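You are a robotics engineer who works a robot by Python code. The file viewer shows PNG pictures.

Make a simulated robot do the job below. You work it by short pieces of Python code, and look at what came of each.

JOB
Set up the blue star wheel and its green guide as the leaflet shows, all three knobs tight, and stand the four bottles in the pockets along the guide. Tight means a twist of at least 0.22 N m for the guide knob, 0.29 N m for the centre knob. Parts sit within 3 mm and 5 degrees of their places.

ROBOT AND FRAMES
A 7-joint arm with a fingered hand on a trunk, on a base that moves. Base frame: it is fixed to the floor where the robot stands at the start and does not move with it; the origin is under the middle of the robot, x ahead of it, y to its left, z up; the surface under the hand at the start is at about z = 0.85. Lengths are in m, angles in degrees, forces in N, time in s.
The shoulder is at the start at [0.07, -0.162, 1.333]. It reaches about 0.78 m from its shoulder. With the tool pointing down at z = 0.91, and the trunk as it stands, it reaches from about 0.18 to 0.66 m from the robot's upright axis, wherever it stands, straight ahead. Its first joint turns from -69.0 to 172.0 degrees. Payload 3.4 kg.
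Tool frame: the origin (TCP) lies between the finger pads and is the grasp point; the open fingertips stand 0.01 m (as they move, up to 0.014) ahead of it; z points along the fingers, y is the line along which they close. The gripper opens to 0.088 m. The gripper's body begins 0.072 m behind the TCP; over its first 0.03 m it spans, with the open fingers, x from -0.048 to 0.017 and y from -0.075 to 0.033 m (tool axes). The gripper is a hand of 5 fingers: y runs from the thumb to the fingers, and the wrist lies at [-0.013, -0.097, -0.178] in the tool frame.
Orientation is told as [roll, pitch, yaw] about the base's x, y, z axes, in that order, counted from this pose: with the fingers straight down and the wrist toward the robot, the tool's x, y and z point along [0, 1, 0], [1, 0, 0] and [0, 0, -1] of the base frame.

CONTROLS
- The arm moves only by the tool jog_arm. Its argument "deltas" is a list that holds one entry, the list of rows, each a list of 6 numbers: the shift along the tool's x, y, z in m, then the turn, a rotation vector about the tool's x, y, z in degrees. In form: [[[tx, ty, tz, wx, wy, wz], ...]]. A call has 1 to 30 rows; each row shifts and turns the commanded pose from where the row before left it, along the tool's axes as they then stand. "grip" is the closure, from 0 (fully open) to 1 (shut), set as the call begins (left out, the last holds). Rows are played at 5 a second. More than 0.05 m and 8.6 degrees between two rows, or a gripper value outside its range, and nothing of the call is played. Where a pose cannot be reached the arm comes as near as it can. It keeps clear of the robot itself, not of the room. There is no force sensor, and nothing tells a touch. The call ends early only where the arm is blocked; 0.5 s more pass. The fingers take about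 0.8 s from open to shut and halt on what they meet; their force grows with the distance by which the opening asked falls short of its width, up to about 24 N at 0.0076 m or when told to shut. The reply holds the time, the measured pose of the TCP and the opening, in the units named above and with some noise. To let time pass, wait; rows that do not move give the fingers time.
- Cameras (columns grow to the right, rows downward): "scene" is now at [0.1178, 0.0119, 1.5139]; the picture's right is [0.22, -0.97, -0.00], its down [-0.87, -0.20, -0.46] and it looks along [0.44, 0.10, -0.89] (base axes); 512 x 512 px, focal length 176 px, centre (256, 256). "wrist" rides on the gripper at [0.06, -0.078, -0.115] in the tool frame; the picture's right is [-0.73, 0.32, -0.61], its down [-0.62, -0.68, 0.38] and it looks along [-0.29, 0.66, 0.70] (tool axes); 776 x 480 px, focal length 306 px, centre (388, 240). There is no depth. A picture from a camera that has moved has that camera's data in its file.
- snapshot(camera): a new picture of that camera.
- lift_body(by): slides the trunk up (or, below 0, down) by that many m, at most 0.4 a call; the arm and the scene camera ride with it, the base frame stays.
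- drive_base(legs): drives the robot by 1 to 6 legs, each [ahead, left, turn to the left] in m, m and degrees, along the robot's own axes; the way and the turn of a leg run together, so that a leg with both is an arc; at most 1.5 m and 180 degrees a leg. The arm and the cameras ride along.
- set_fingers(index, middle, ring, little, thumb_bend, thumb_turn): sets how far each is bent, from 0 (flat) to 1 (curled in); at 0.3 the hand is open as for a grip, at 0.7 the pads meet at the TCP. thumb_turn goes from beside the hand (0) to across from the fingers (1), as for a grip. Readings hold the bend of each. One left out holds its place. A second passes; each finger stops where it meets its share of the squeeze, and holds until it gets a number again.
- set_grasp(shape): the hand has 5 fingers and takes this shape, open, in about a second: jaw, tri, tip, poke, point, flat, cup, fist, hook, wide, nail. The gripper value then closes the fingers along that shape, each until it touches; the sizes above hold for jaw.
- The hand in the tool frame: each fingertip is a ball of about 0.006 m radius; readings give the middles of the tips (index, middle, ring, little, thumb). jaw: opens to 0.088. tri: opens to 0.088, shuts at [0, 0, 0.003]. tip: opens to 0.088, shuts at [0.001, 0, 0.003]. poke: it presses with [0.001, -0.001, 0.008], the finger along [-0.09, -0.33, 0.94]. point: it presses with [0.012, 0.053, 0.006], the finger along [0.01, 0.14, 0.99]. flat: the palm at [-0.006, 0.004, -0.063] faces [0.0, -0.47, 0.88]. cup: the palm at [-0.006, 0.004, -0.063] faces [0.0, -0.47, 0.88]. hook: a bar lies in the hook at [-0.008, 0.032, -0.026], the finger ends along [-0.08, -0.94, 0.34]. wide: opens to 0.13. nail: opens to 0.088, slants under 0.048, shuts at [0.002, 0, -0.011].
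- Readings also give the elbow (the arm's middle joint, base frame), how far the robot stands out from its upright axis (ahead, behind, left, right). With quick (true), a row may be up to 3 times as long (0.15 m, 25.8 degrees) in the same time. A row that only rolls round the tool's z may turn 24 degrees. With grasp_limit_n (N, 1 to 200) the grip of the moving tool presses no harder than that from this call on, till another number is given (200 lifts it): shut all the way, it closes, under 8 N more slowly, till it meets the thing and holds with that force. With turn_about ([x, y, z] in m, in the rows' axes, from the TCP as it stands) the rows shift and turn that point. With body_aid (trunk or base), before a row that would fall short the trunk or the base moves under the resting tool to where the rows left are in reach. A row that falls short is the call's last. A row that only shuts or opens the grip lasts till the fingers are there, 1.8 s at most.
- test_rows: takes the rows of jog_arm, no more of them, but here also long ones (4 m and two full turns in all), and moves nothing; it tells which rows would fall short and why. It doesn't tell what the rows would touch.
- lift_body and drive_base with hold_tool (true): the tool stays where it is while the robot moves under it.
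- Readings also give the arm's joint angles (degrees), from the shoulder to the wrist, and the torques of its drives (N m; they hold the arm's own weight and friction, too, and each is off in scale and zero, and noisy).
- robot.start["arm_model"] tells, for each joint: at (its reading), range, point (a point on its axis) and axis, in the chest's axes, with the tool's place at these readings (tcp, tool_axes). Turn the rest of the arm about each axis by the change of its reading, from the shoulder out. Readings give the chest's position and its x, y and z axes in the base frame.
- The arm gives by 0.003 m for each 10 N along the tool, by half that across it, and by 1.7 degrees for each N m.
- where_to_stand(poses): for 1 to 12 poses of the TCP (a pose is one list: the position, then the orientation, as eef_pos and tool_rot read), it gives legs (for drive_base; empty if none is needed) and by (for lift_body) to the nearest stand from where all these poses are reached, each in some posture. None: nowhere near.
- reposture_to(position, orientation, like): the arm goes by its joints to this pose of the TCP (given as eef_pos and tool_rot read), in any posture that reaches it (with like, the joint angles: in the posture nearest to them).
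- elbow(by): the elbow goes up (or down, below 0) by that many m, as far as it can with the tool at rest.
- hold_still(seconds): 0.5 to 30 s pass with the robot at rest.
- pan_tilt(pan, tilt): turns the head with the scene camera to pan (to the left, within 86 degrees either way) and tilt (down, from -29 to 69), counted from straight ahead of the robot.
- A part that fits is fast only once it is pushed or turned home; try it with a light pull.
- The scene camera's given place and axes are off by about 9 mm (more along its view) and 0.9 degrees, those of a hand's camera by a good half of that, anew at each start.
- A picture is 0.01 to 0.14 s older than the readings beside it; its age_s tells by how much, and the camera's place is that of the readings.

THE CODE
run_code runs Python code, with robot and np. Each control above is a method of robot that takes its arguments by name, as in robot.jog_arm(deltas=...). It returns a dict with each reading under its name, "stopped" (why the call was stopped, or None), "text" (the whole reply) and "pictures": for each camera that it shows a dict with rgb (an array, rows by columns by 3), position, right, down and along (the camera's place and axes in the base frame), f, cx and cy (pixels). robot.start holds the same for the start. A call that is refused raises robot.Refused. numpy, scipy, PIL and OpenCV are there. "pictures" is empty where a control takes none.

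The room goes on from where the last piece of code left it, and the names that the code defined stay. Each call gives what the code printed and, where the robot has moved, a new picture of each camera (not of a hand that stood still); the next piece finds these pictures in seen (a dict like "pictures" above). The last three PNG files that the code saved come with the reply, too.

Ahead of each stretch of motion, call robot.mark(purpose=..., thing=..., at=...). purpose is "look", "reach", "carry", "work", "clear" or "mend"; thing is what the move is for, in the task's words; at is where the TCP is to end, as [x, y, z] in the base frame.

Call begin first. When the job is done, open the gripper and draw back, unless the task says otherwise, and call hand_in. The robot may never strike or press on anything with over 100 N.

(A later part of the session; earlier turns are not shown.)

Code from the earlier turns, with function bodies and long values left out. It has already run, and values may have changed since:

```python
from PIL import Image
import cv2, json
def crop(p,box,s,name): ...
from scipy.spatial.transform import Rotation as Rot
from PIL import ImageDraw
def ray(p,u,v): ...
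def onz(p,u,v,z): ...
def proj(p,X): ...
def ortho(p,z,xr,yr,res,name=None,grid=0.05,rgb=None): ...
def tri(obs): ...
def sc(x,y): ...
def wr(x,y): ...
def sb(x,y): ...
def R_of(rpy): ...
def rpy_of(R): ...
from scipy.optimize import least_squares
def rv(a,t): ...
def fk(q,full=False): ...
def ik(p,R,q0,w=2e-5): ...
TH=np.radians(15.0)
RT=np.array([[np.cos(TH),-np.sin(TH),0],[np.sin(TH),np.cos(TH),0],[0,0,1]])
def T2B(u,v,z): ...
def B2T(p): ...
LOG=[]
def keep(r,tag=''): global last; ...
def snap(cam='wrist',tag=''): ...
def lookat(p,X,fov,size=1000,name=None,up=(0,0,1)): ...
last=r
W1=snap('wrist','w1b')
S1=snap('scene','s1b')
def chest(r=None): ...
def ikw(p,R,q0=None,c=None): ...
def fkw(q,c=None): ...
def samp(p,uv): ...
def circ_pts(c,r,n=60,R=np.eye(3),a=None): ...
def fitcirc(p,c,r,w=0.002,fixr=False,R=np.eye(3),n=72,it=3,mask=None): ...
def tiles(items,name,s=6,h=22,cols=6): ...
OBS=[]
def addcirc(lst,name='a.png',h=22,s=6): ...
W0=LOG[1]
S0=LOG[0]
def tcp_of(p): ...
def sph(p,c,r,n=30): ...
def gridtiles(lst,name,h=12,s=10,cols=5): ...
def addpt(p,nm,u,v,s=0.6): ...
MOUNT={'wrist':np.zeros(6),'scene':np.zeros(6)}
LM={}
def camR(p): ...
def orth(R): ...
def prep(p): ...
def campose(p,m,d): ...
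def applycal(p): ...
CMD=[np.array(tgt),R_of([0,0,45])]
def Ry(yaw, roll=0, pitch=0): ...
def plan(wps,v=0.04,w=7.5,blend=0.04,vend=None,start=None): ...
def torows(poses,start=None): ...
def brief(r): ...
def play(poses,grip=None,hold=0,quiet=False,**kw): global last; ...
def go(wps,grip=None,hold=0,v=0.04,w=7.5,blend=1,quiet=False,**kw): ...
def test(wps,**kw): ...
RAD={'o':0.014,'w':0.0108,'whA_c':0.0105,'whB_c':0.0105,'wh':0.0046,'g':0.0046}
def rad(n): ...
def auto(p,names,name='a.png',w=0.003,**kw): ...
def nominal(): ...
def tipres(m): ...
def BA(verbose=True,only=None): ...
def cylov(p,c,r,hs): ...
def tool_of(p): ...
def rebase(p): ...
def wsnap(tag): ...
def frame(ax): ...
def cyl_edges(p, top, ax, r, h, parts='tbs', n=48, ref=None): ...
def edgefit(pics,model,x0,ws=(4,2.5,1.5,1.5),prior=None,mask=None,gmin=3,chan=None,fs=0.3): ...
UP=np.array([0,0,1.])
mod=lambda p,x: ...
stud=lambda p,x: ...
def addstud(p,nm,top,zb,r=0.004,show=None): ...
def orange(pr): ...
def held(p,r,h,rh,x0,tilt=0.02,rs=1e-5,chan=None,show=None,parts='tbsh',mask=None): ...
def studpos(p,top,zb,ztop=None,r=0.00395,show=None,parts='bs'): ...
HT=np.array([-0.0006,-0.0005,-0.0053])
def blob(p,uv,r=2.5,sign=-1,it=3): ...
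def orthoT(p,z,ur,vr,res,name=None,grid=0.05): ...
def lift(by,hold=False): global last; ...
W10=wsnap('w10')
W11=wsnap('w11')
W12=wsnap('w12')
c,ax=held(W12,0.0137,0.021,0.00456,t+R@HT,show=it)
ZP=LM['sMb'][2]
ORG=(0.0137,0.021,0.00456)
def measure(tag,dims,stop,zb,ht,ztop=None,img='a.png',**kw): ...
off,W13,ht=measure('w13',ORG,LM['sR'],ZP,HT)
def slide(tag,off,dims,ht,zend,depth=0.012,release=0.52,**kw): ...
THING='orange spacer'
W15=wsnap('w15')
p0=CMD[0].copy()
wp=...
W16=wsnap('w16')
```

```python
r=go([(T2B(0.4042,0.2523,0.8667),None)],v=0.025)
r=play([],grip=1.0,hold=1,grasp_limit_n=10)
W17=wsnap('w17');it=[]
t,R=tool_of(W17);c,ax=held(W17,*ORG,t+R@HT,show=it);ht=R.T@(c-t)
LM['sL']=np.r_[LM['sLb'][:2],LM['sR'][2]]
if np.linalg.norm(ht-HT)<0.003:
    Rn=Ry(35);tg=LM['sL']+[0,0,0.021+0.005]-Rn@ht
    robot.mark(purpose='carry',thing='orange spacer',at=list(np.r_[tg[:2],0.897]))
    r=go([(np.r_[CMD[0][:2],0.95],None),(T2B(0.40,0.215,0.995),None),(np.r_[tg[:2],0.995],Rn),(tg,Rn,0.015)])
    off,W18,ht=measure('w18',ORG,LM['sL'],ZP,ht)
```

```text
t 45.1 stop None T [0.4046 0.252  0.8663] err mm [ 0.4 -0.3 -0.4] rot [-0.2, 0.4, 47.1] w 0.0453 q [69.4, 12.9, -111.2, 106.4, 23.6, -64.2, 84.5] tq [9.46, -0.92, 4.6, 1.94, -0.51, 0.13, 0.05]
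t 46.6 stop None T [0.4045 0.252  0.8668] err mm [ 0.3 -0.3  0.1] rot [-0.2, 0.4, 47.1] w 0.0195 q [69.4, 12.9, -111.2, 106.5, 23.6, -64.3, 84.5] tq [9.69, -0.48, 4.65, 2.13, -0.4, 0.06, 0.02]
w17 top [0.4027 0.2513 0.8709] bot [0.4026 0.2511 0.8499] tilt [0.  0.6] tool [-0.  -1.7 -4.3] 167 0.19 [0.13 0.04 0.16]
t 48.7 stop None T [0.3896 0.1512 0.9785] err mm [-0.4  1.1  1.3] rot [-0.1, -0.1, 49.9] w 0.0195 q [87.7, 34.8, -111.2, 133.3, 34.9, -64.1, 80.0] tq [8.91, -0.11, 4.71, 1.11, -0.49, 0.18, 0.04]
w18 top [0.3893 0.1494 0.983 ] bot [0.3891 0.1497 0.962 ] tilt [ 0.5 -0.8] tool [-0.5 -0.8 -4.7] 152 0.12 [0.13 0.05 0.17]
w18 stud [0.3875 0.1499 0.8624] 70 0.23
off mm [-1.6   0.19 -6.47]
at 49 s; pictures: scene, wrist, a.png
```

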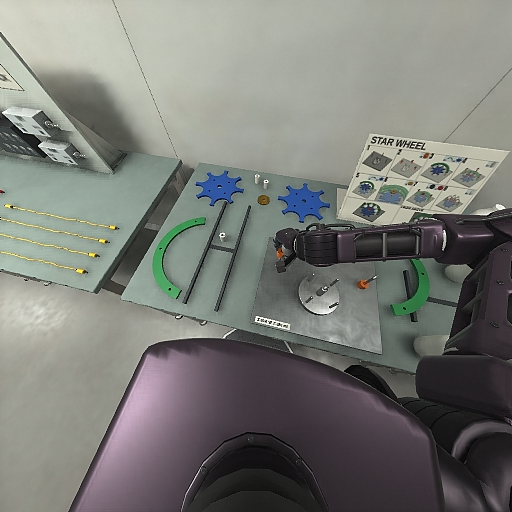

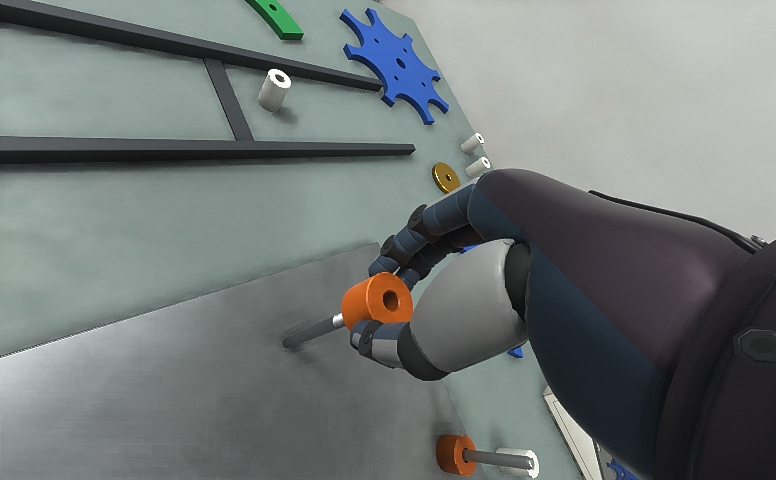

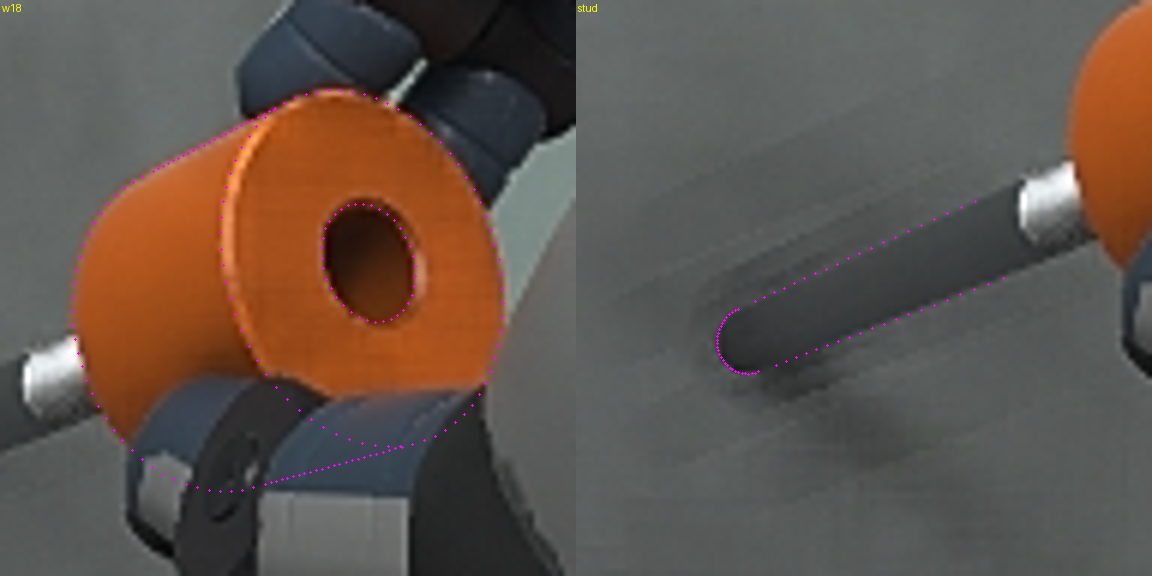

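```python
def pnp(p,sp=0.0006,sr=np.radians(0.1)):
    ob=[o for o in OBS if o[0] is p and o[1] in LM]
    X=np.array([LM[o[1]] for o in ob]);uv=np.array([o[2:4] for o in ob]);sg=np.array([o[4] for o in ob])
    def f(d):
        t,R=campose(p,MOUNT[p['cam']],d);Xc=(X-t)@R
        return np.r_[((Xc[:,:2]/Xc[:,2:]*p['f']+[p['cx'],p['cy']]-uv)/sg[:,None]).ravel(),d[:3]/sp,d[3:]/sr]
    s=least_squares(f,p['d'],loss='soft_l1',f_scale=2,x_scale=1e-3);p['d']=s.x;applycal(p)
    print('pnp',(s.x[:3]*1e3).round(2),np.degrees(s.x[3:]).round(2),{o[1]:tuple((e*o[4]).round(1)) for o,e in zip(ob,s.fun[:2*len(ob)].reshape(-1,2))})
RAD['sM']=0.002;RAD['sR']=RAD['sL']=0.003
auto(W18,['w2','w3','wash','w4'],name='b.png')
addcirc([(W18,'sM',proj(W18,LM['sM']),LM['sM'][2],0.002,0.0012),(W18,'w1',(279,77),0.885,0.0108,0.003),(W16,'w1',(328,122),0.885,0.0108,0.003),(W18,'gL1',(272.5,7),0.861,0.0046,0.003),(W16,'gL1',(300,18.5),0.861,0.0046,0.003),(W18,'whB_c',(401,63),0.861,0.0105,0.003),(W16,'whB_c',(438.5,74),0.861,0.0105,0.003)],'c.png')
OBS[:]=[o for o in OBS if not(o[0] is W18 and o[1]=='w4')]
addstud(W18,'sL',LM['sL']-[0,0,0.02],ZP)
pnp(W18)
c,ax=held(W18,*ORG,tool_of(W18)[0]+tool_of(W18)[1]@ht);s=studpos(W18,LM['sL'],ZP,0.93)
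print(B2T(s-(c-ax*0.021))*1e3,B2T(LM['sL']-(c-ax*0.021))*1e3)
```

```text
w18 w2 [480. 138.] [0.817  0.3285 0.8847] 10.47 0.39 0.99
w18 w3 [486.  162.3] [0.7914 0.2798 0.8846] 11.27 0.42 0.99
w18 wash [448.2 178.1] [0.7053 0.2712 0.8577] 5.13 0.33 1.0
w18 w4 [532.3 464.1] [ 0.5569 -0.0545  0.8839] 11.05 0.25 0.88
w18 sM [532. 463.] [0.4839 0.0045 0.9419] 2.96 0.18 0.99
w18 w1 [280.   78.4] [0.4606 0.3792 0.885 ] 11.01 0.19 1.0
w16 w1 [327.9 123.1] [0.459  0.3781 0.885 ] 10.93 0.14 1.0
w18 gL1 [272.9   7.5] [0.5132 0.5162 0.861 ] 4.58 0.19 1.0
w16 gL1 [300.1  19. ] [0.5113 0.5144 0.861 ] 4.52 0.19 1.0
w18 whB_c [401.   63.6] [0.7309 0.4896 0.861 ] 10.38 0.28 1.0
w16 whB_c [438.5  74. ] [0.7278 0.4883 0.861 ] 10.33 0.27 1.0
w18 sL [0.3873 0.1499 0.8624] 3.75 69 0.09
pnp [ 1.01 -0.34 -0.42] [ 0.04  0.   -0.01] {'w2': (np.float64(-0.1), np.float64(0.1)), 'w3': (np.float64(-0.0), np.float64(-0.1)), 'wash': (np.float64(0.0), np.float64(-0.2)), 'sM': (np.float64(-0.4), np.float64(0.2)), 'sLb': (np.float64(0.9), np.float64(0.0))}
w18 top [0.3902 0.1488 0.9826] bot [0.39   0.1491 0.9616] tilt [ 0.4 -0.9] tool [-1.5 -0.5 -4.3] 150 0.11 [0.13 0.05 0.17]
w18 stud [0.3883 0.1494 0.8624] 70 0.22
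[-1.74637448  0.23928285 -6.07183937] [-1.44995152 -0.02713172 -6.07183937]
at 49 s; pictures: b.png, c.png
```

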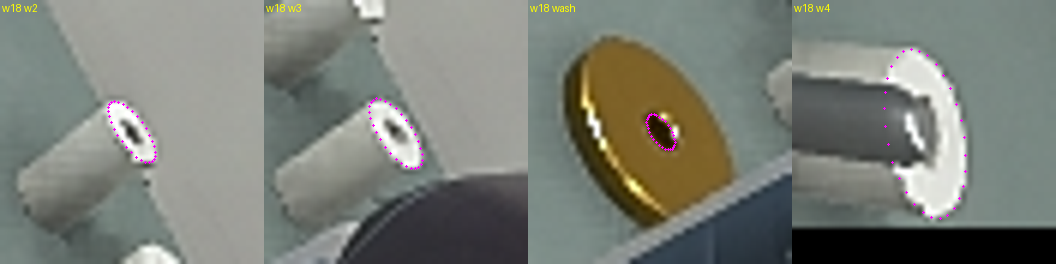

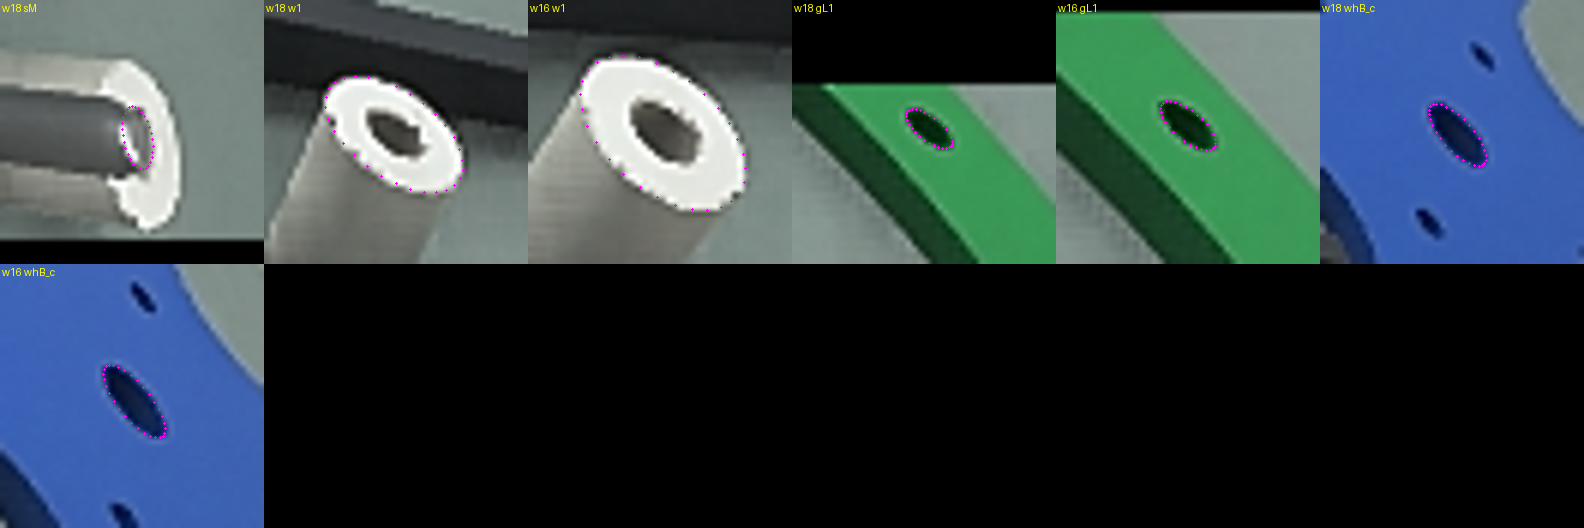

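```python
off=T2B(-0.0014,0.0001,-0.0061)
print(slide('w19',off,ORG,ht,0.897))
W20=wsnap('w20')
```

```text
t 50.4 stop None T [0.3888 0.1495 0.9599] err mm [ 0.3 -0.8  0.8] rot [-0.1, -0.1, 49.9] w 0.0195 q [84.7, 34.3, -113.1, 131.7, 30.5, -63.3, 81.0] tq [9.02, 0.85, 4.4, 1.2, -0.52, 0.09, -0.01]
w19 top [0.3885 0.1493 0.9639] bot [0.3882 0.1498 0.9429] tilt [ 0.7 -1.3] tool [-0.6 -0.9 -4.7] 156 0.11 [0.13 0.06 0.16]
t 51.7 stop None T [0.3875 0.1511 0.8979] err mm [-1.1  0.8  0.9] rot [-0.1, 0.0, 49.9] w 0.0193 q [76.5, 32.8, -116.2, 124.9, 20.7, -59.9, 82.3] tq [9.24, 0.87, 4.15, 1.62, -0.5, -0.21, 0.0]
t 53.2 stop None T [0.3879 0.151  0.8983] err mm [-0.7  0.8  1.3] rot [0.0, 0.0, 49.8] w 0.0425 q [76.6, 32.8, -116.2, 124.9, 20.7, -59.9, 82.4] tq [9.02, 0.3, 4.32, 2.18, -0.42, 0.13, 0.02]
True
at 53 s; pictures: scene, wrist, a.png
```

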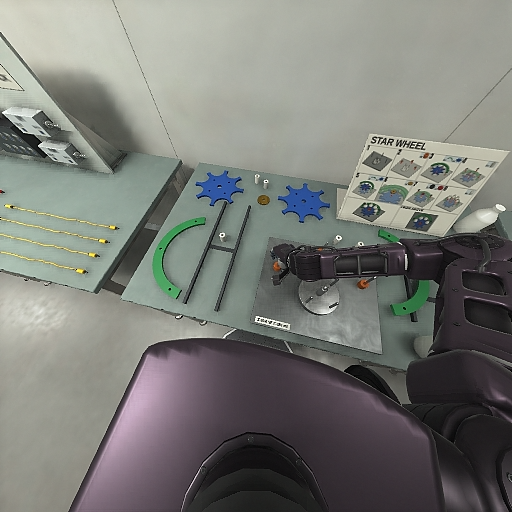

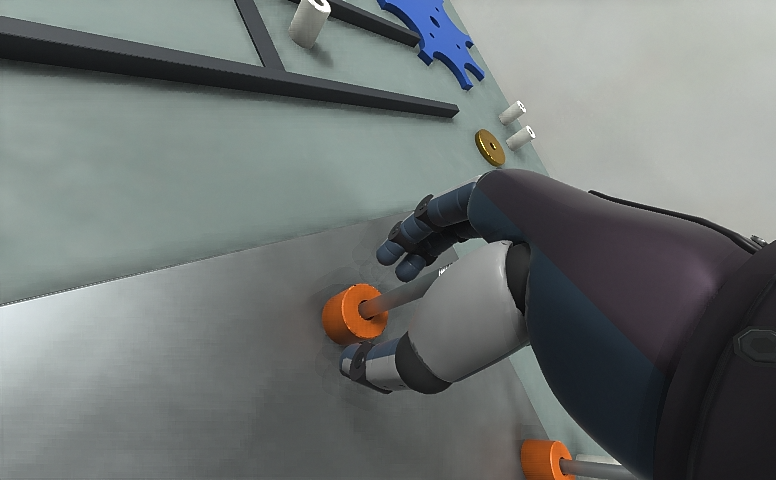

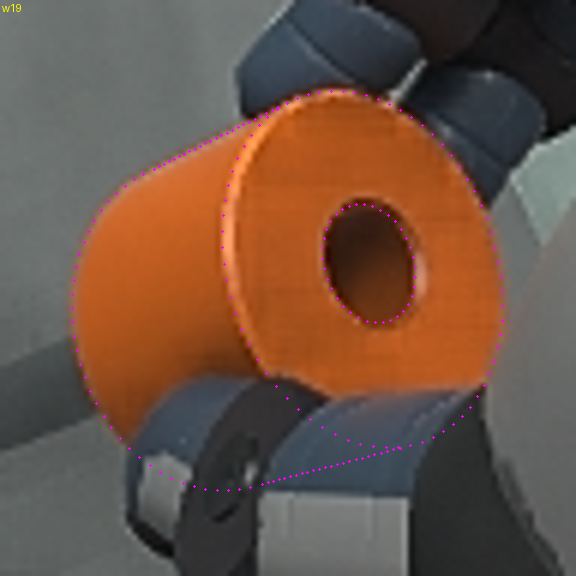

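```python
OBS[:]=[o for o in OBS if not(o[0] is W18 and o[1]=='sM')]
W14=[p for p in LOG if p['tag']=='w14'][0];W19=[p for p in LOG if p['tag']=='w19'][0]
for p in(W13,W14,W15):
    addcirc([(p,n,proj(p,LM[n]),LM[n][2],rad(n),0.003) for n in('w2','w3','wash')+(('gR1',) if p is not W15 else ())],'b.png')
addstud(W13,'sR',LM['sR']-[0,0,0.02],ZP);addstud(W14,'sR',LM['sR']-[0,0,0.03],ZP)
addcirc([(W13,'hc',(202.5,37.5),0.958,0.0042,0.0015),(W12,'pNR',(106,152),0.94,0.002,0.001),(W13,'pNR',(98.5,99),0.94,0.002,0.001),(W12,'pFR',(251.7,175.5),0.94,0.002,0.001),(W13,'pFR',(270.3,139.7),0.94,0.002,0.001),(W15,'pFR',(330.5,21),0.94,0.002,0.001),
(W12,'pFL',(242.7,93),0.94,0.002,0.001),(W13,'pFL',(259,49),0.94,0.002,0.001),(W12,'pNL',(112.5,50.5),0.94,0.002,0.001),(W13,'sM',proj(W13,LM['sM']),0.942,0.002,0.001),(W15,'sM',proj(W15,LM['sM']),0.942,0.002,0.001)],'a.png',h=12,s=8)
BA(only='s|p|h|g|w1|whB')
```

```text
w13 w2 [469.9  70.7] [0.8192 0.3279 0.8847] 11.01 0.52 0.99
w13 w3 [468.8  83.7] [0.7902 0.2779 0.8846] 9.51 0.5 1.0
w13 wash [431.2  80.7] [0.7071 0.2708 0.8577] 4.07 0.41 1.0
w13 gR1 [515.1 413.3] [ 0.6331 -0.2595  0.8614] 4.32 0.24 1.0
w14 w2 [475.7  64. ] [0.8172 0.3282 0.8847] 10.9 0.8 0.99
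w14 w3 [476.1  77.4] [0.7922 0.2789 0.8846] 11.59 0.72 0.99
w14 wash [437.   73.4] [0.7052 0.2711 0.8577] 4.85 0.5 1.0
w14 gR1 [527.8 412.2] [ 0.6314 -0.2584  0.8614] 4.32 0.22 1.0
w15 w2 [501.6  38.3] [0.814  0.3258 0.8847] 10.79 0.63 0.97
w15 w3 [503.4  50.6] [0.79   0.279  0.8846] 11.06 0.71 0.97
w15 wash [463.1  44.4] [0.703  0.2708 0.8577] 4.51 0.44 1.0
w13 sR [ 0.3938 -0.1448  0.8624] 3.85 70 0.01
w14 sR [ 0.3926 -0.144   0.8624] 3.87 70 0.09
w13 hc [202.3  38.2] [0.3242 0.0065 0.958 ] 4.13 0.06 1.0
w12 pNR [105.  151.2] [ 0.286  -0.0329  0.94  ] 2.28 0.15 0.89
w13 pNR [99.1 98.9] [ 0.2869 -0.0346  0.94  ] 2.08 0.09 0.99
w12 pFR [251.8 175.7] [ 0.3605 -0.0323  0.94  ] 2.36 0.13 1.0
w13 pFR [269.9 140. ] [ 0.3613 -0.0336  0.94  ] 2.37 0.08 0.99
w15 pFR [331.6  21.8] [ 0.3607 -0.0303  0.94  ] 2.48 0.15 1.0
w12 pFL [243.2  92.8] [0.3593 0.0421 0.94  ] 2.39 0.14 0.99
w13 pFL [258.2  49.2] [0.3602 0.0416 0.94  ] 2.34 0.16 0.97
w12 pNL [113.2  50.8] [0.2851 0.0411 0.94  ] 2.2 0.11 1.0
w13 sM [406.1 139.1] [0.4832 0.004  0.942 ] 1.41 0.26 1.0
w15 sM [477.8  72.8] [0.4828 0.0031 0.942 ] 1.83 0.15 0.96
wrist [1.58 1.21 4.73] [ 0.56 -0.44 -0.02] sd [0.75 0.67 1.14] [0.07 0.07 0.06]
scene [-1.47 -7.19 -5.72] [ 0.44  0.02 -0.96] sd [3.17 4.27 2.18] [0.29 0.21 0.14]
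rms px 0.2 bad []
w16 [0.59 0.28 0.48] [ 0.01 -0.01 -0.01]
w18 [ 0.47 -0.17 -0.12] [-0.04 -0.   -0.01]
w13 [-0.95  0.23  0.07] [ 0.02  0.04 -0.03]
w14 [ 0.15 -0.03  0.07] [-0.02 -0.01 -0.01]
w15 [ 0.62  0.33 -0.08] [ 0.01 -0.02 -0.06]
gL1 2 [0.5154 0.519  0.8583] [2.6 7.  4.2]
gR1 7 [ 0.6331 -0.2582  0.8605] [1.2 0.6 1.5]
gR2 4 [ 0.4887 -0.3549  0.8655] [0.9 0.7 1.9]
hc 2 [0.3231 0.0034 0.9608] [0.8 2.5 2.4]
pFL 2 [0.3584 0.0382 0.9428] [0.7 3.4 2.8]
pFR 3 [ 0.3598 -0.0344  0.9419] [0.7 1.  1.4]
pNR 2 [ 0.2862 -0.0325  0.9384] [1.1 2.1 3. ]
plFL 4 [0.5131 0.2033 0.8612] [0.8 0.9 1.4]
plFR 3 [ 0.5189 -0.1934  0.861 ] [0.9 0.7 1.4]
sLb 4 [0.3886 0.1498 0.8611] [0.7 0.7 1.3]
sM 5 [0.4842 0.0049 0.941 ] [0.7 0.6 1.3]
sMb 3 [0.4842 0.0049 0.8611] [0.7 0.6 1.3]
sR 2 [ 0.3934 -0.1435  0.9546] [0.6 0.6 1.4]
sRb 4 [ 0.3935 -0.1435  0.8612] [0.6 0.6 1.3]
w1 2 [0.4617 0.3799 0.8835] [1.6 2.6 2.5]
whB_c 2 [0.7341 0.4919 0.8587] [5.1 5.7 3.3]
at 53 s; pictures: b.png, a.png
```

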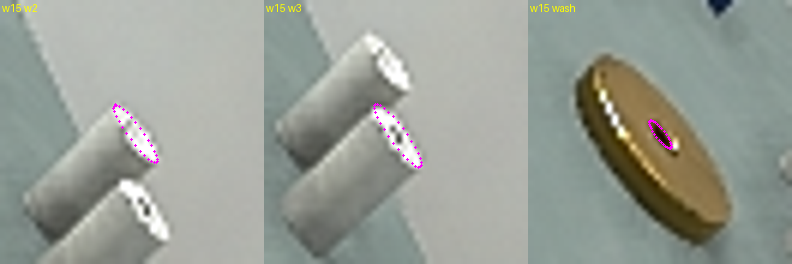

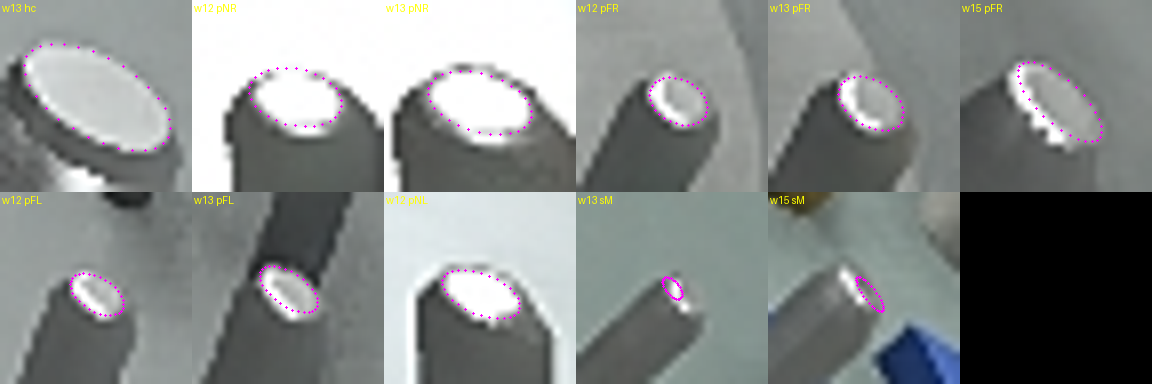

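```python
OBS[:]=[o for o in OBS if not((o[0] is W13 or o[0] is W15) and o[1]=='sM')]
ZP=LM['sMb'][2]
def hubmodel(p,x,hp=0.05):
    # x: cx,cy,angle,ztop,rhub,rpin circle,rshaft,zshoulder
    c=np.array([x[0],x[1],x[3]]);P=[];T=[]
    a=cyl_edges(p,c,UP,x[4],0.01,'t',n=80);P.append(a[0]);T.append(a[1])
    a=cyl_edges(p,c+[0,0,hp],UP,x[6],hp,'bs',n=48);P.append(a[0]);T.append(a[1])
    for k in range(4):
        an=x[2]+TH+np.pi/4+k*np.pi/2
        a=cyl_edges(p,c+[x[5]*np.cos(an),x[5]*np.sin(an),hp],UP,0.0039,hp,'bs',n=36);P.append(a[0]);T.append(a[1])
    return np.vstack(P),np.vstack(T)
h0=T2B(0.3228,0.003,0.883)
x,i=edgefit([W12,W13,W14],lambda p,x:hubmodel(p,x,0.045),np.r_[h0[:2],0.015,0.883,0.067,0.052,0.01],ws=(5,3,2,1.5,1.5))
print(B2T(np.r_[x[:2],x[3]]).round(4),np.degrees(x[2]),x[4:].round(4),i['n'],i['med'],i['sd'])
HUB=x.copy()
tiles([(p,proj(p,np.r_[x[:2],0.90]),[proj(p,hubmodel(p,x,0.045)[0])],'') for p in(W12,W13)],'a.png',h=125,s=3)
# wheel
def wheel_outline(rt=0.115,rc=0.11,rp=0.035,n=9):
    P=[];T=[]
    al=np.arccos((rt**2-rc**2-rp**2)/(2*rc*rp)) # angle at the pocket's centre from the outward radial
    for k in range(8):
        an=np.pi/8+k*np.pi/4;c=rc*np.array([np.cos(an),np.sin(an),0])
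        b=an+np.linspace(al+0.12,2*np.pi-al-0.12,n+4)
        P.append(c+rp*np.c_[np.cos(b),np.sin(b),0*b]);T.append(np.c_[-np.sin(b),np.cos(b),0*b])
        b=k*np.pi/4+np.linspace(-0.05,0.05,3);P.append(rt*np.c_[np.cos(b),np.sin(b),0*b]);T.append(np.c_[-np.sin(b),np.cos(b),0*b])
    return np.vstack(P),np.vstack(T)
def holes(cs,n=14):
    P=[];T=[];b=np.linspace(0,2*np.pi,n,endpoint=False)
    for (cx,cy),r in cs: P.append(np.c_[cx+r*np.cos(b),cy+r*np.sin(b),0*b]);T.append(np.c_[-np.sin(b),np.cos(b),0*b])
    return np.vstack(P),np.vstack(T)
def wheel_pts(rt=0.115,rc=0.11,rp=0.035,rq=0.052,rh=0.0046,r0=0.0105):
    a=wheel_outline(rt,rc,rp);b=holes([((0,0),r0)]+[((rq*np.cos(t),rq*np.sin(t)),rh) for t in np.pi/4+np.arange(4)*np.pi/2])
    return np.vstack([a[0],b[0]]),np.vstack([a[1],b[1]])
def poseR(x): # tilt about u, tilt about v, turn in the bench frame
    return RT@Rot.from_rotvec([x[0],x[1],0]).as_matrix()@Rot.from_euler('z',x[2]).as_matrix()
def place(PT,x):
    R=poseR(x[3:6]);return PT[0]@R.T+x[:3],PT[1]@R.T
def colmask(col):
    def m(p,uv):
        key='m_'+col
        if key not in p:
            f=p['rgb'].astype(float);r_,g_,b_=f[...,0],f[...,1],f[...,2]
            M=(b_>1.7*r_)&(b_>1.45*g_)&(b_>60) if col=='b' else (g_>1.5*r_)&(g_>1.3*b_)&(g_>45)
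            p[key]=cv2.dilate(M.astype(np.uint8),np.ones((7,7),np.uint8))
        M=p[key];u=np.clip(uv[:,0].astype(int),0,M.shape[1]-1);v=np.clip(uv[:,1].astype(int),0,M.shape[0]-1)
        return M[v,u]>0
    return m
x,i=edgefit([W10,W11,W1],lambda p,x:place(wheel_pts(*x[6:]),x),np.r_[LM['whA_c'],0,0,0.035,0.115,0.11,0.035,0.052,0.0046,0.0105],ws=(4,3,2,1.5),mask=colmask('b'))
print(B2T(x[:3]).round(4),np.degrees(x[3:6]).round(2),x[6:].round(4),i['n'],i['med'])
WHA=x[:6].copy();WPAR=x[6:].copy();WP=wheel_pts(*WPAR)
tiles([(p,proj(p,x[:3]),[proj(p,place(WP,x)[0])],'') for p in(W10,W11)],'b.png',h=135,s=3)
g=B2T(LM['gR2']);orthoT(W0,0.865,(0.3,0.68),(-0.42,-0.18),0.0004,'c.png',0.02);
```

```text
[0.3231 0.0036 0.8807] 0.9179641639148737 [0.0658 0.0525 0.0099] 888 0.2 [0.00002807 0.00020669 0.00031131 0.00026274 0.00008359 0.00006743 0.00002313]
[0.7381 0.0946 0.8598] [-0.1   0.01  2.09] [0.1153 0.1096 0.0347 0.0518 0.0045 0.0104] 549 0.1
at 53 s; pictures: a.png, b.png, c.png
```

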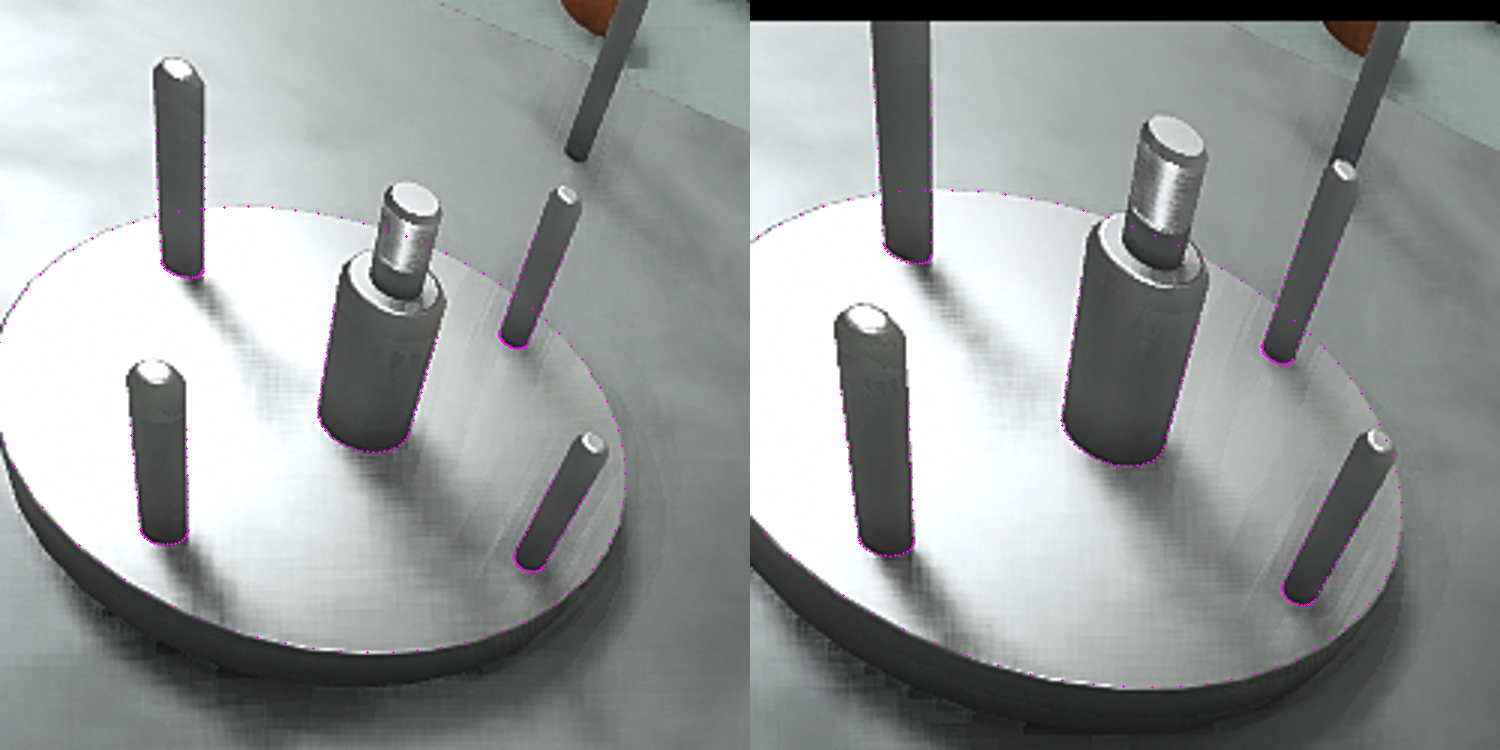

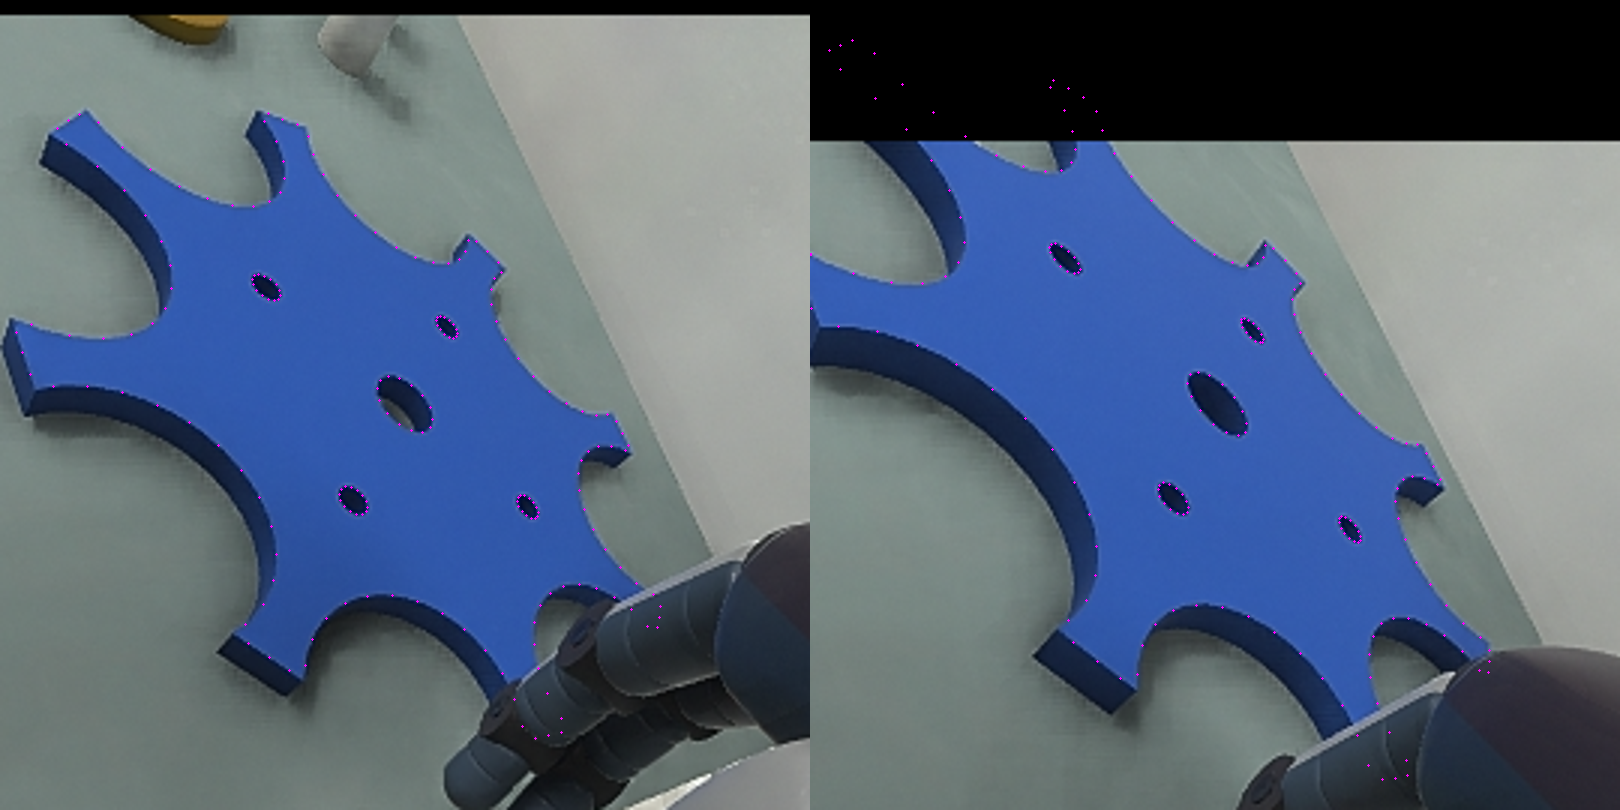

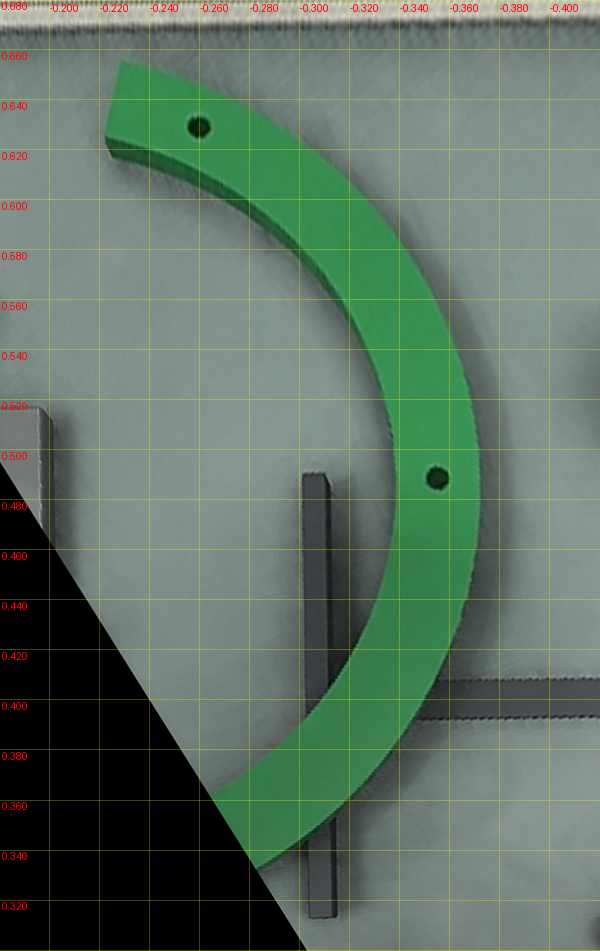

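```python
def guide_pts(ri=0.145,ro=0.179,ha=np.radians(77),rq=0.162,aq=np.radians(65),rh=0.0046,n=50):
    b=np.linspace(-ha+0.02,ha-0.02,n);P=[];T=[]
    for r in(ri,ro):P.append(r*np.c_[np.cos(b),np.sin(b),0*b]);T.append(np.c_[-np.sin(b),np.cos(b),0*b])
    for s in(-1,1):
        d=np.array([np.cos(ha),s*np.sin(ha),0]);rr=np.linspace(ri+0.003,ro-0.003,8);P.append(rr[:,None]*d);T.append(np.tile(d,(8,1)))
    h=holes([((rq*np.cos(t),rq*np.sin(t)),rh) for t in(-aq,0,aq)],n=20)
    return np.vstack(P+[h[0]]),np.vstack(T+[h[1]])
for n in('sL','sM','sR'):
    d=B2T(LM[n+'b'])[:2]-B2T(np.r_[HUB[:2],0])[:2];print(n,np.hypot(*d).round(4),np.degrees(np.arctan2(d[1],d[0])).round(2))
x0=np.r_[T2B(0.488,-0.193,0.866),0,-0.03,-np.pi/2]
x0[3:5]=[0,0.035]
x,i=edgefit([W0,W1,W12,W13,S0],lambda p,x:place(guide_pts(*x[6:]),x),np.r_[x0,0.145,0.179,np.radians(77),0.162,np.radians(65),0.0046],ws=(5,4,3,2,1.5,1.5),mask=colmask('g'))
print(B2T(x[:3]).round(4),np.degrees(x[3:6]).round(2),x[6:].round(4),np.degrees(x[[8,10]]),i['n'],i['med'],i['sd'][:6])
GR=x[:6].copy();GPAR=x[6:].copy();GP=guide_pts(*GPAR)
def gholes(x,rq=0.162): return np.array([x[:3]+poseR(x[3:6])@[rq*np.cos(t),rq*np.sin(t),0] for t in(-GPAR[4],0,GPAR[4])])
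print((gholes(GR)@RT).round(4))
def overlay(p,curves,name,box=None,s=2):
    box=box or (0,0,p['rgb'].shape[1],p['rgb'].shape[0])
    I=Image.fromarray(p['rgb']).crop(box);I=I.resize((int(I.width*s),int(I.height*s)),Image.BICUBIC);d=ImageDraw.Draw(I)
    for cv in curves:
        for u,v in (np.atleast_2d(cv)-box[:2])*s: d.ellipse([u-1,v-1,u+1,v+1],fill=(255,0,255))
    I.save(name)
overlay(W0,[proj(W0,place(GP,GR)[0])],'a.png',(0,70,300,420),3)
S3=applycal(snap('scene','s3'))
x,i=edgefit([S0,S1,S3,W16,W18],lambda p,x:place(GP,np.r_[x[:3],0,0,x[3]]),np.r_[T2B(0.365,0.43,0.8597),np.pi/2+0.03],ws=(5,4,3,2,1.5,1.5),mask=colmask('g'),prior=lambda y:np.array([(y[2]-0.8597)/0.0003]))
GL=np.r_[x[:3],0,0,x[3]];print(B2T(x[:3]).round(4),np.degrees(x[3]),i['n'],i['med']);print((gholes(GL)@RT).round(4))
x,i=edgefit([W16,W18],lambda p,x:place(WP,x),np.r_[T2B(0.733,0.491,0.8597),0,0,0.03],ws=(5,4,3,2,1.5,1.5),mask=colmask('b'))
WHB=x.copy();print(B2T(x[:3]).round(4),np.degrees(x[3:]).round(2),i['n'],i['med'])
overlay(S3,[proj(S3,place(GP,GL)[0]),proj(S3,place(WP,WHB)[0])],'b.png',(130,160,280,320),6)
overlay(W16,[proj(W16,place(GP,GL)[0]),proj(W16,place(WP,WHB)[0])],'c.png',(240,0,540,180),4)
```

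```text
sL 0.1602 65.86
sM 0.1611 0.44
sR 0.1631 -64.45
[ 0.4852 -0.1929  0.8729] [  2.44   3.74 -88.71] [0.1456 0.1791 1.3586 0.1622 1.1327 0.0045] [77.84354635 64.89828716] 460 0.1 [0.00010212 0.00020306 0.00032605 0.00214961 0.00144532 0.00074747]
[[ 0.3403 -0.265   0.8793]
 [ 0.4886 -0.3547  0.8658]
 [ 0.633  -0.258   0.8605]]
[0.3763 0.4385 0.8492] 94.53371290505488 564 0.53
[[0.5171 0.5186 0.8492]
 [0.3635 0.6    0.8492]
 [0.2246 0.4954 0.8492]]
[0.7326 0.4909 0.8593] [-0.06 -0.05  1.95] 393 0.1
at 53 s; pictures: a.png, b.png, c.png
```

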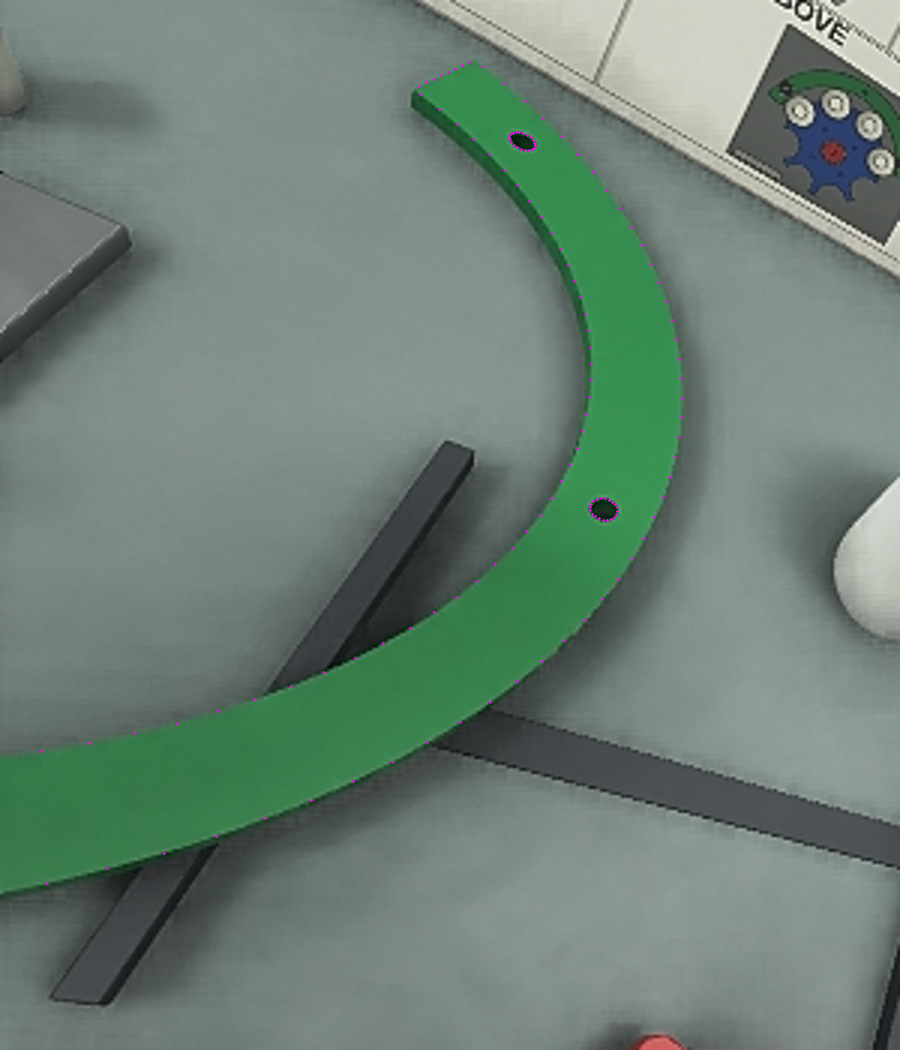

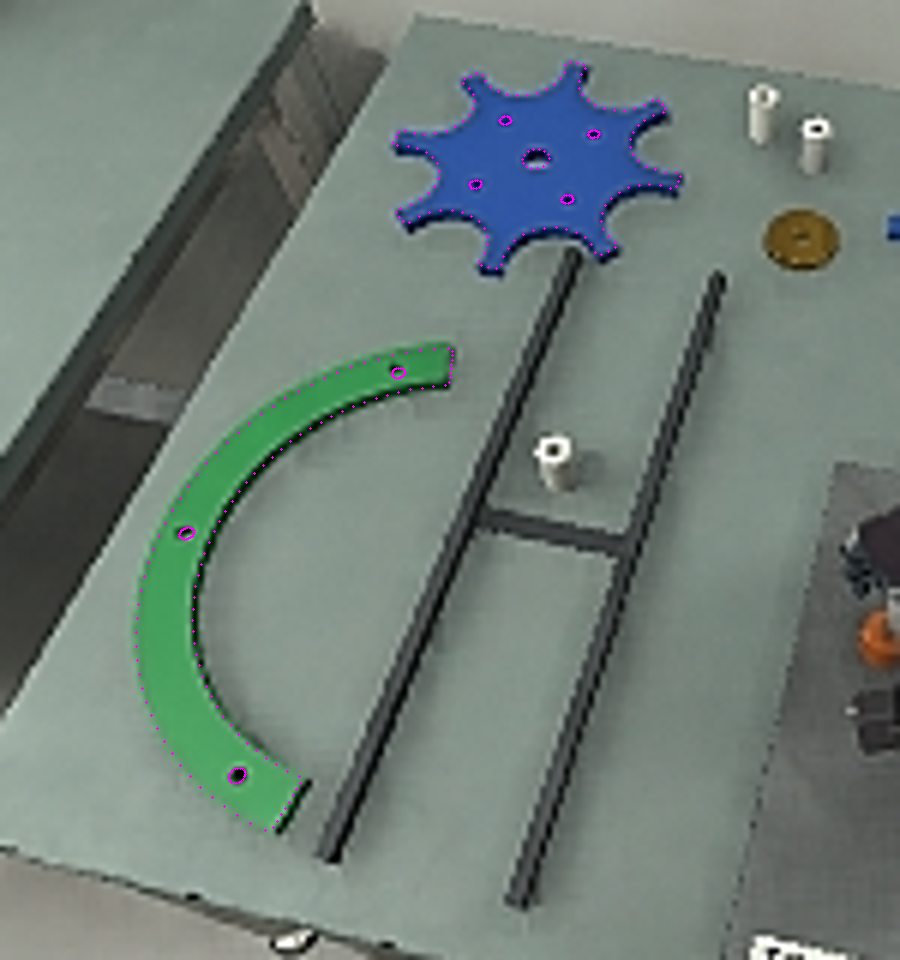

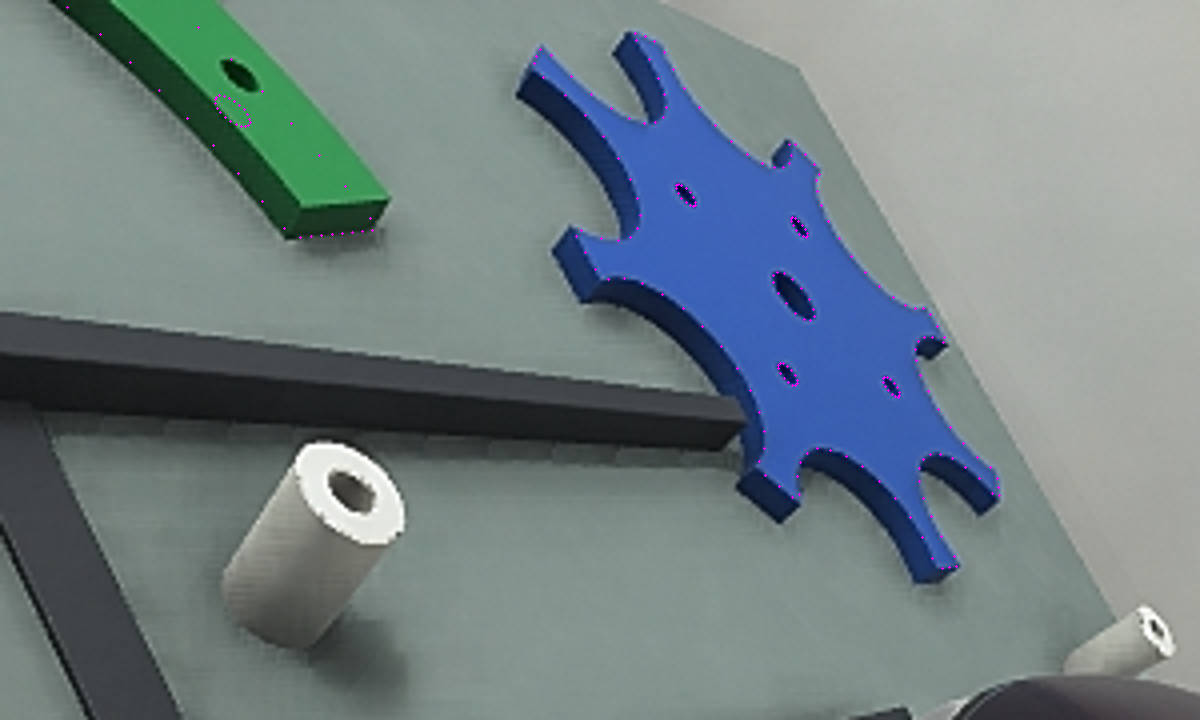

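```python
GPAR=np.array([0.1456,0.1791,np.radians(77.85),0.1622,np.radians(64.95),0.0045]);GP=guide_pts(*GPAR)
def guide_grasp(x,zoff=0.0025,yoff=0.0):
    R=poseR(x[3:6]);Rt_=np.c_[R[:,1],R[:,0],-R[:,2]]
    return x[:3]+R@[0.1623+yoff,0,-zoff],Rt_
# bottles from the scene picture
BOT={}
for n,uv,uv1 in(('b1',sc(808,90),(1258,175)),('b2',sc(797,343),(1045,428))):
    X,e=tri([(S0,*uv),(W0,*wr(*uv1))]);print(n,B2T(X).round(4),e);BOT[n]=X
zb=BOT['b2'][2]
for n,uv in(('b3',sc(685,789)),('b4',sc(1133,760))):
    BOT[n]=onz(S0,*uv,zb);print(n,B2T(BOT[n]).round(4))
gp,gR=guide_grasp(GR,yoff=0.001);print(B2T(gp),rpy_of(gR))
p0=CMD[0].copy()
wp=[(p0+[0,0,0.09],None),(T2B(0.43,0.08,1.01),Ry(25)),(T2B(0.49,-0.15,1.01),Ry(-30)),(np.r_[gp[:2],0.975]+T2B(0,0.01,0),gR),(gp-gR[:,2]*0.045,gR)]
test(wp)
q=np.array(last['joint angles'])
for p_,R_ in plan(wp)[::3]:
    q,e,a=ikw(p_,R_,q);print(B2T(p_).round(3),q.round(),round(e,4))
```

```text
b1 [ 0.7487 -0.5608  0.9804] [array([ 0., -0.]), array([-0.1,  0.1])]
b2 [ 0.5192 -0.4755  0.9815] [array([ 0. , -0.2]), array([-0.3,  0.5])]
b3 [ 0.2397 -0.3244  0.9815]
b4 [ 0.2498 -0.5618  0.9815]
[ 0.48848495 -0.35588509  0.86323366] [ -3.68904194   2.5246414  -73.79234749]
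every row is in reach
fingertips at the last pose, as now bent (base frame): [[0.581, -0.242, 0.904], [0.567, -0.246, 0.904], [0.548, -0.22, 0.958], [0.54, -0.222, 0.963], [0.559, -0.192, 0.907]]
[0.389 0.15  0.916] [  79.   34. -116.  127.   24.  -60.   82.] 0.0
[0.41  0.114 0.999] [  93.   42. -112.  134.   40.  -62.   78.] 0.0
[0.445 0.021 1.01 ] [  95.   55. -112.  131.   43.  -64.   80.] 0.0
[ 0.469 -0.071  1.01 ] [  96.   64. -112.  126.   44.  -68.   86.] 0.0
[ 0.49  -0.159  1.008] [  96.   68. -111.  115.   47.  -73.   92.] 0.0
[ 0.489 -0.232  0.995] [  95.   68. -111.  104.   51.  -78.  100.] 0.0
[ 0.489 -0.305  0.982] [  96.   65. -116.   87.   59.  -79.  106.] 0.0
[ 0.491 -0.355  0.927] [  86.   58. -116.   66.   65.  -72.  107.] 0.0
at 53 s; pictures: scene, wrist
```

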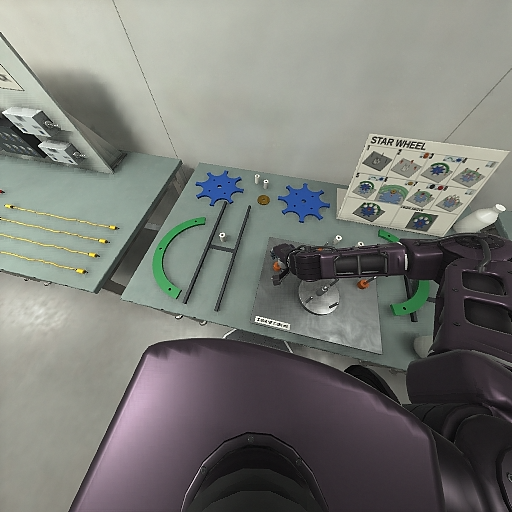

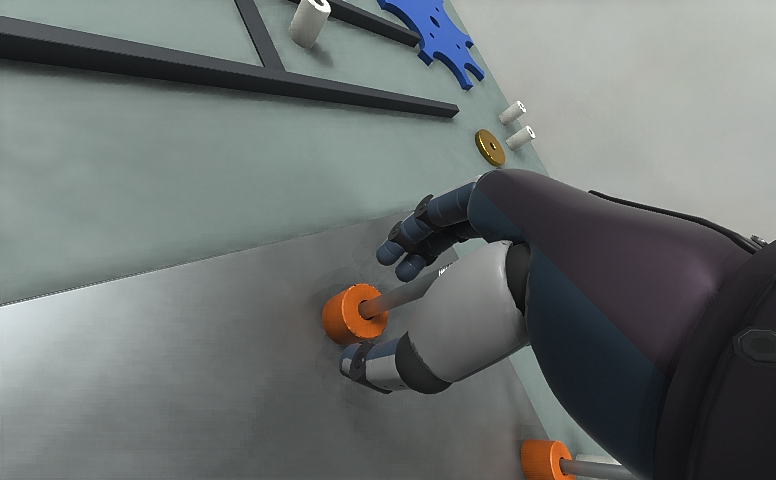

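```python
THING='green guide'
robot.mark(purpose='reach',thing=THING,at=list(gp))
r=go(wp,grip=0.44)
W21=wsnap('w21')
x,i=edgefit([W21],lambda p,x:place(GP,x),GR,ws=(5,4,3,2,1.5,1.5),mask=colmask('g'),prior=lambda y:(y-GR)/np.r_[0.002,0.002,0.001,0.005,0.005,0.005])
print(B2T(x[:3]).round(4),np.degrees(x[3:]).round(2),i['n'],i['med']);print((gholes(x)@RT).round(4));GR2=x
overlay(W21,[proj(W21,place(GP,x)[0])],'a.png')
```

```text
t 58.7 stop None T [ 0.4903 -0.3567  0.9082] err mm [-1.1  1.1  0.1] rot [-3.8, 2.6, -73.8] w 0.051 q [84.6, 57.0, -118.5, 64.0, 66.0, -69.4, 108.3] tq [10.0, 1.54, 3.54, -0.82, -0.41, -0.16, 0.03]
[ 0.4849 -0.1918  0.8719] [  2.3    3.79 -88.72] 67 0.11
[[ 0.34   -0.2638  0.8786]
 [ 0.4883 -0.3536  0.8651]
 [ 0.6328 -0.2568  0.8595]]
at 59 s; pictures: scene, wrist, a.png
```

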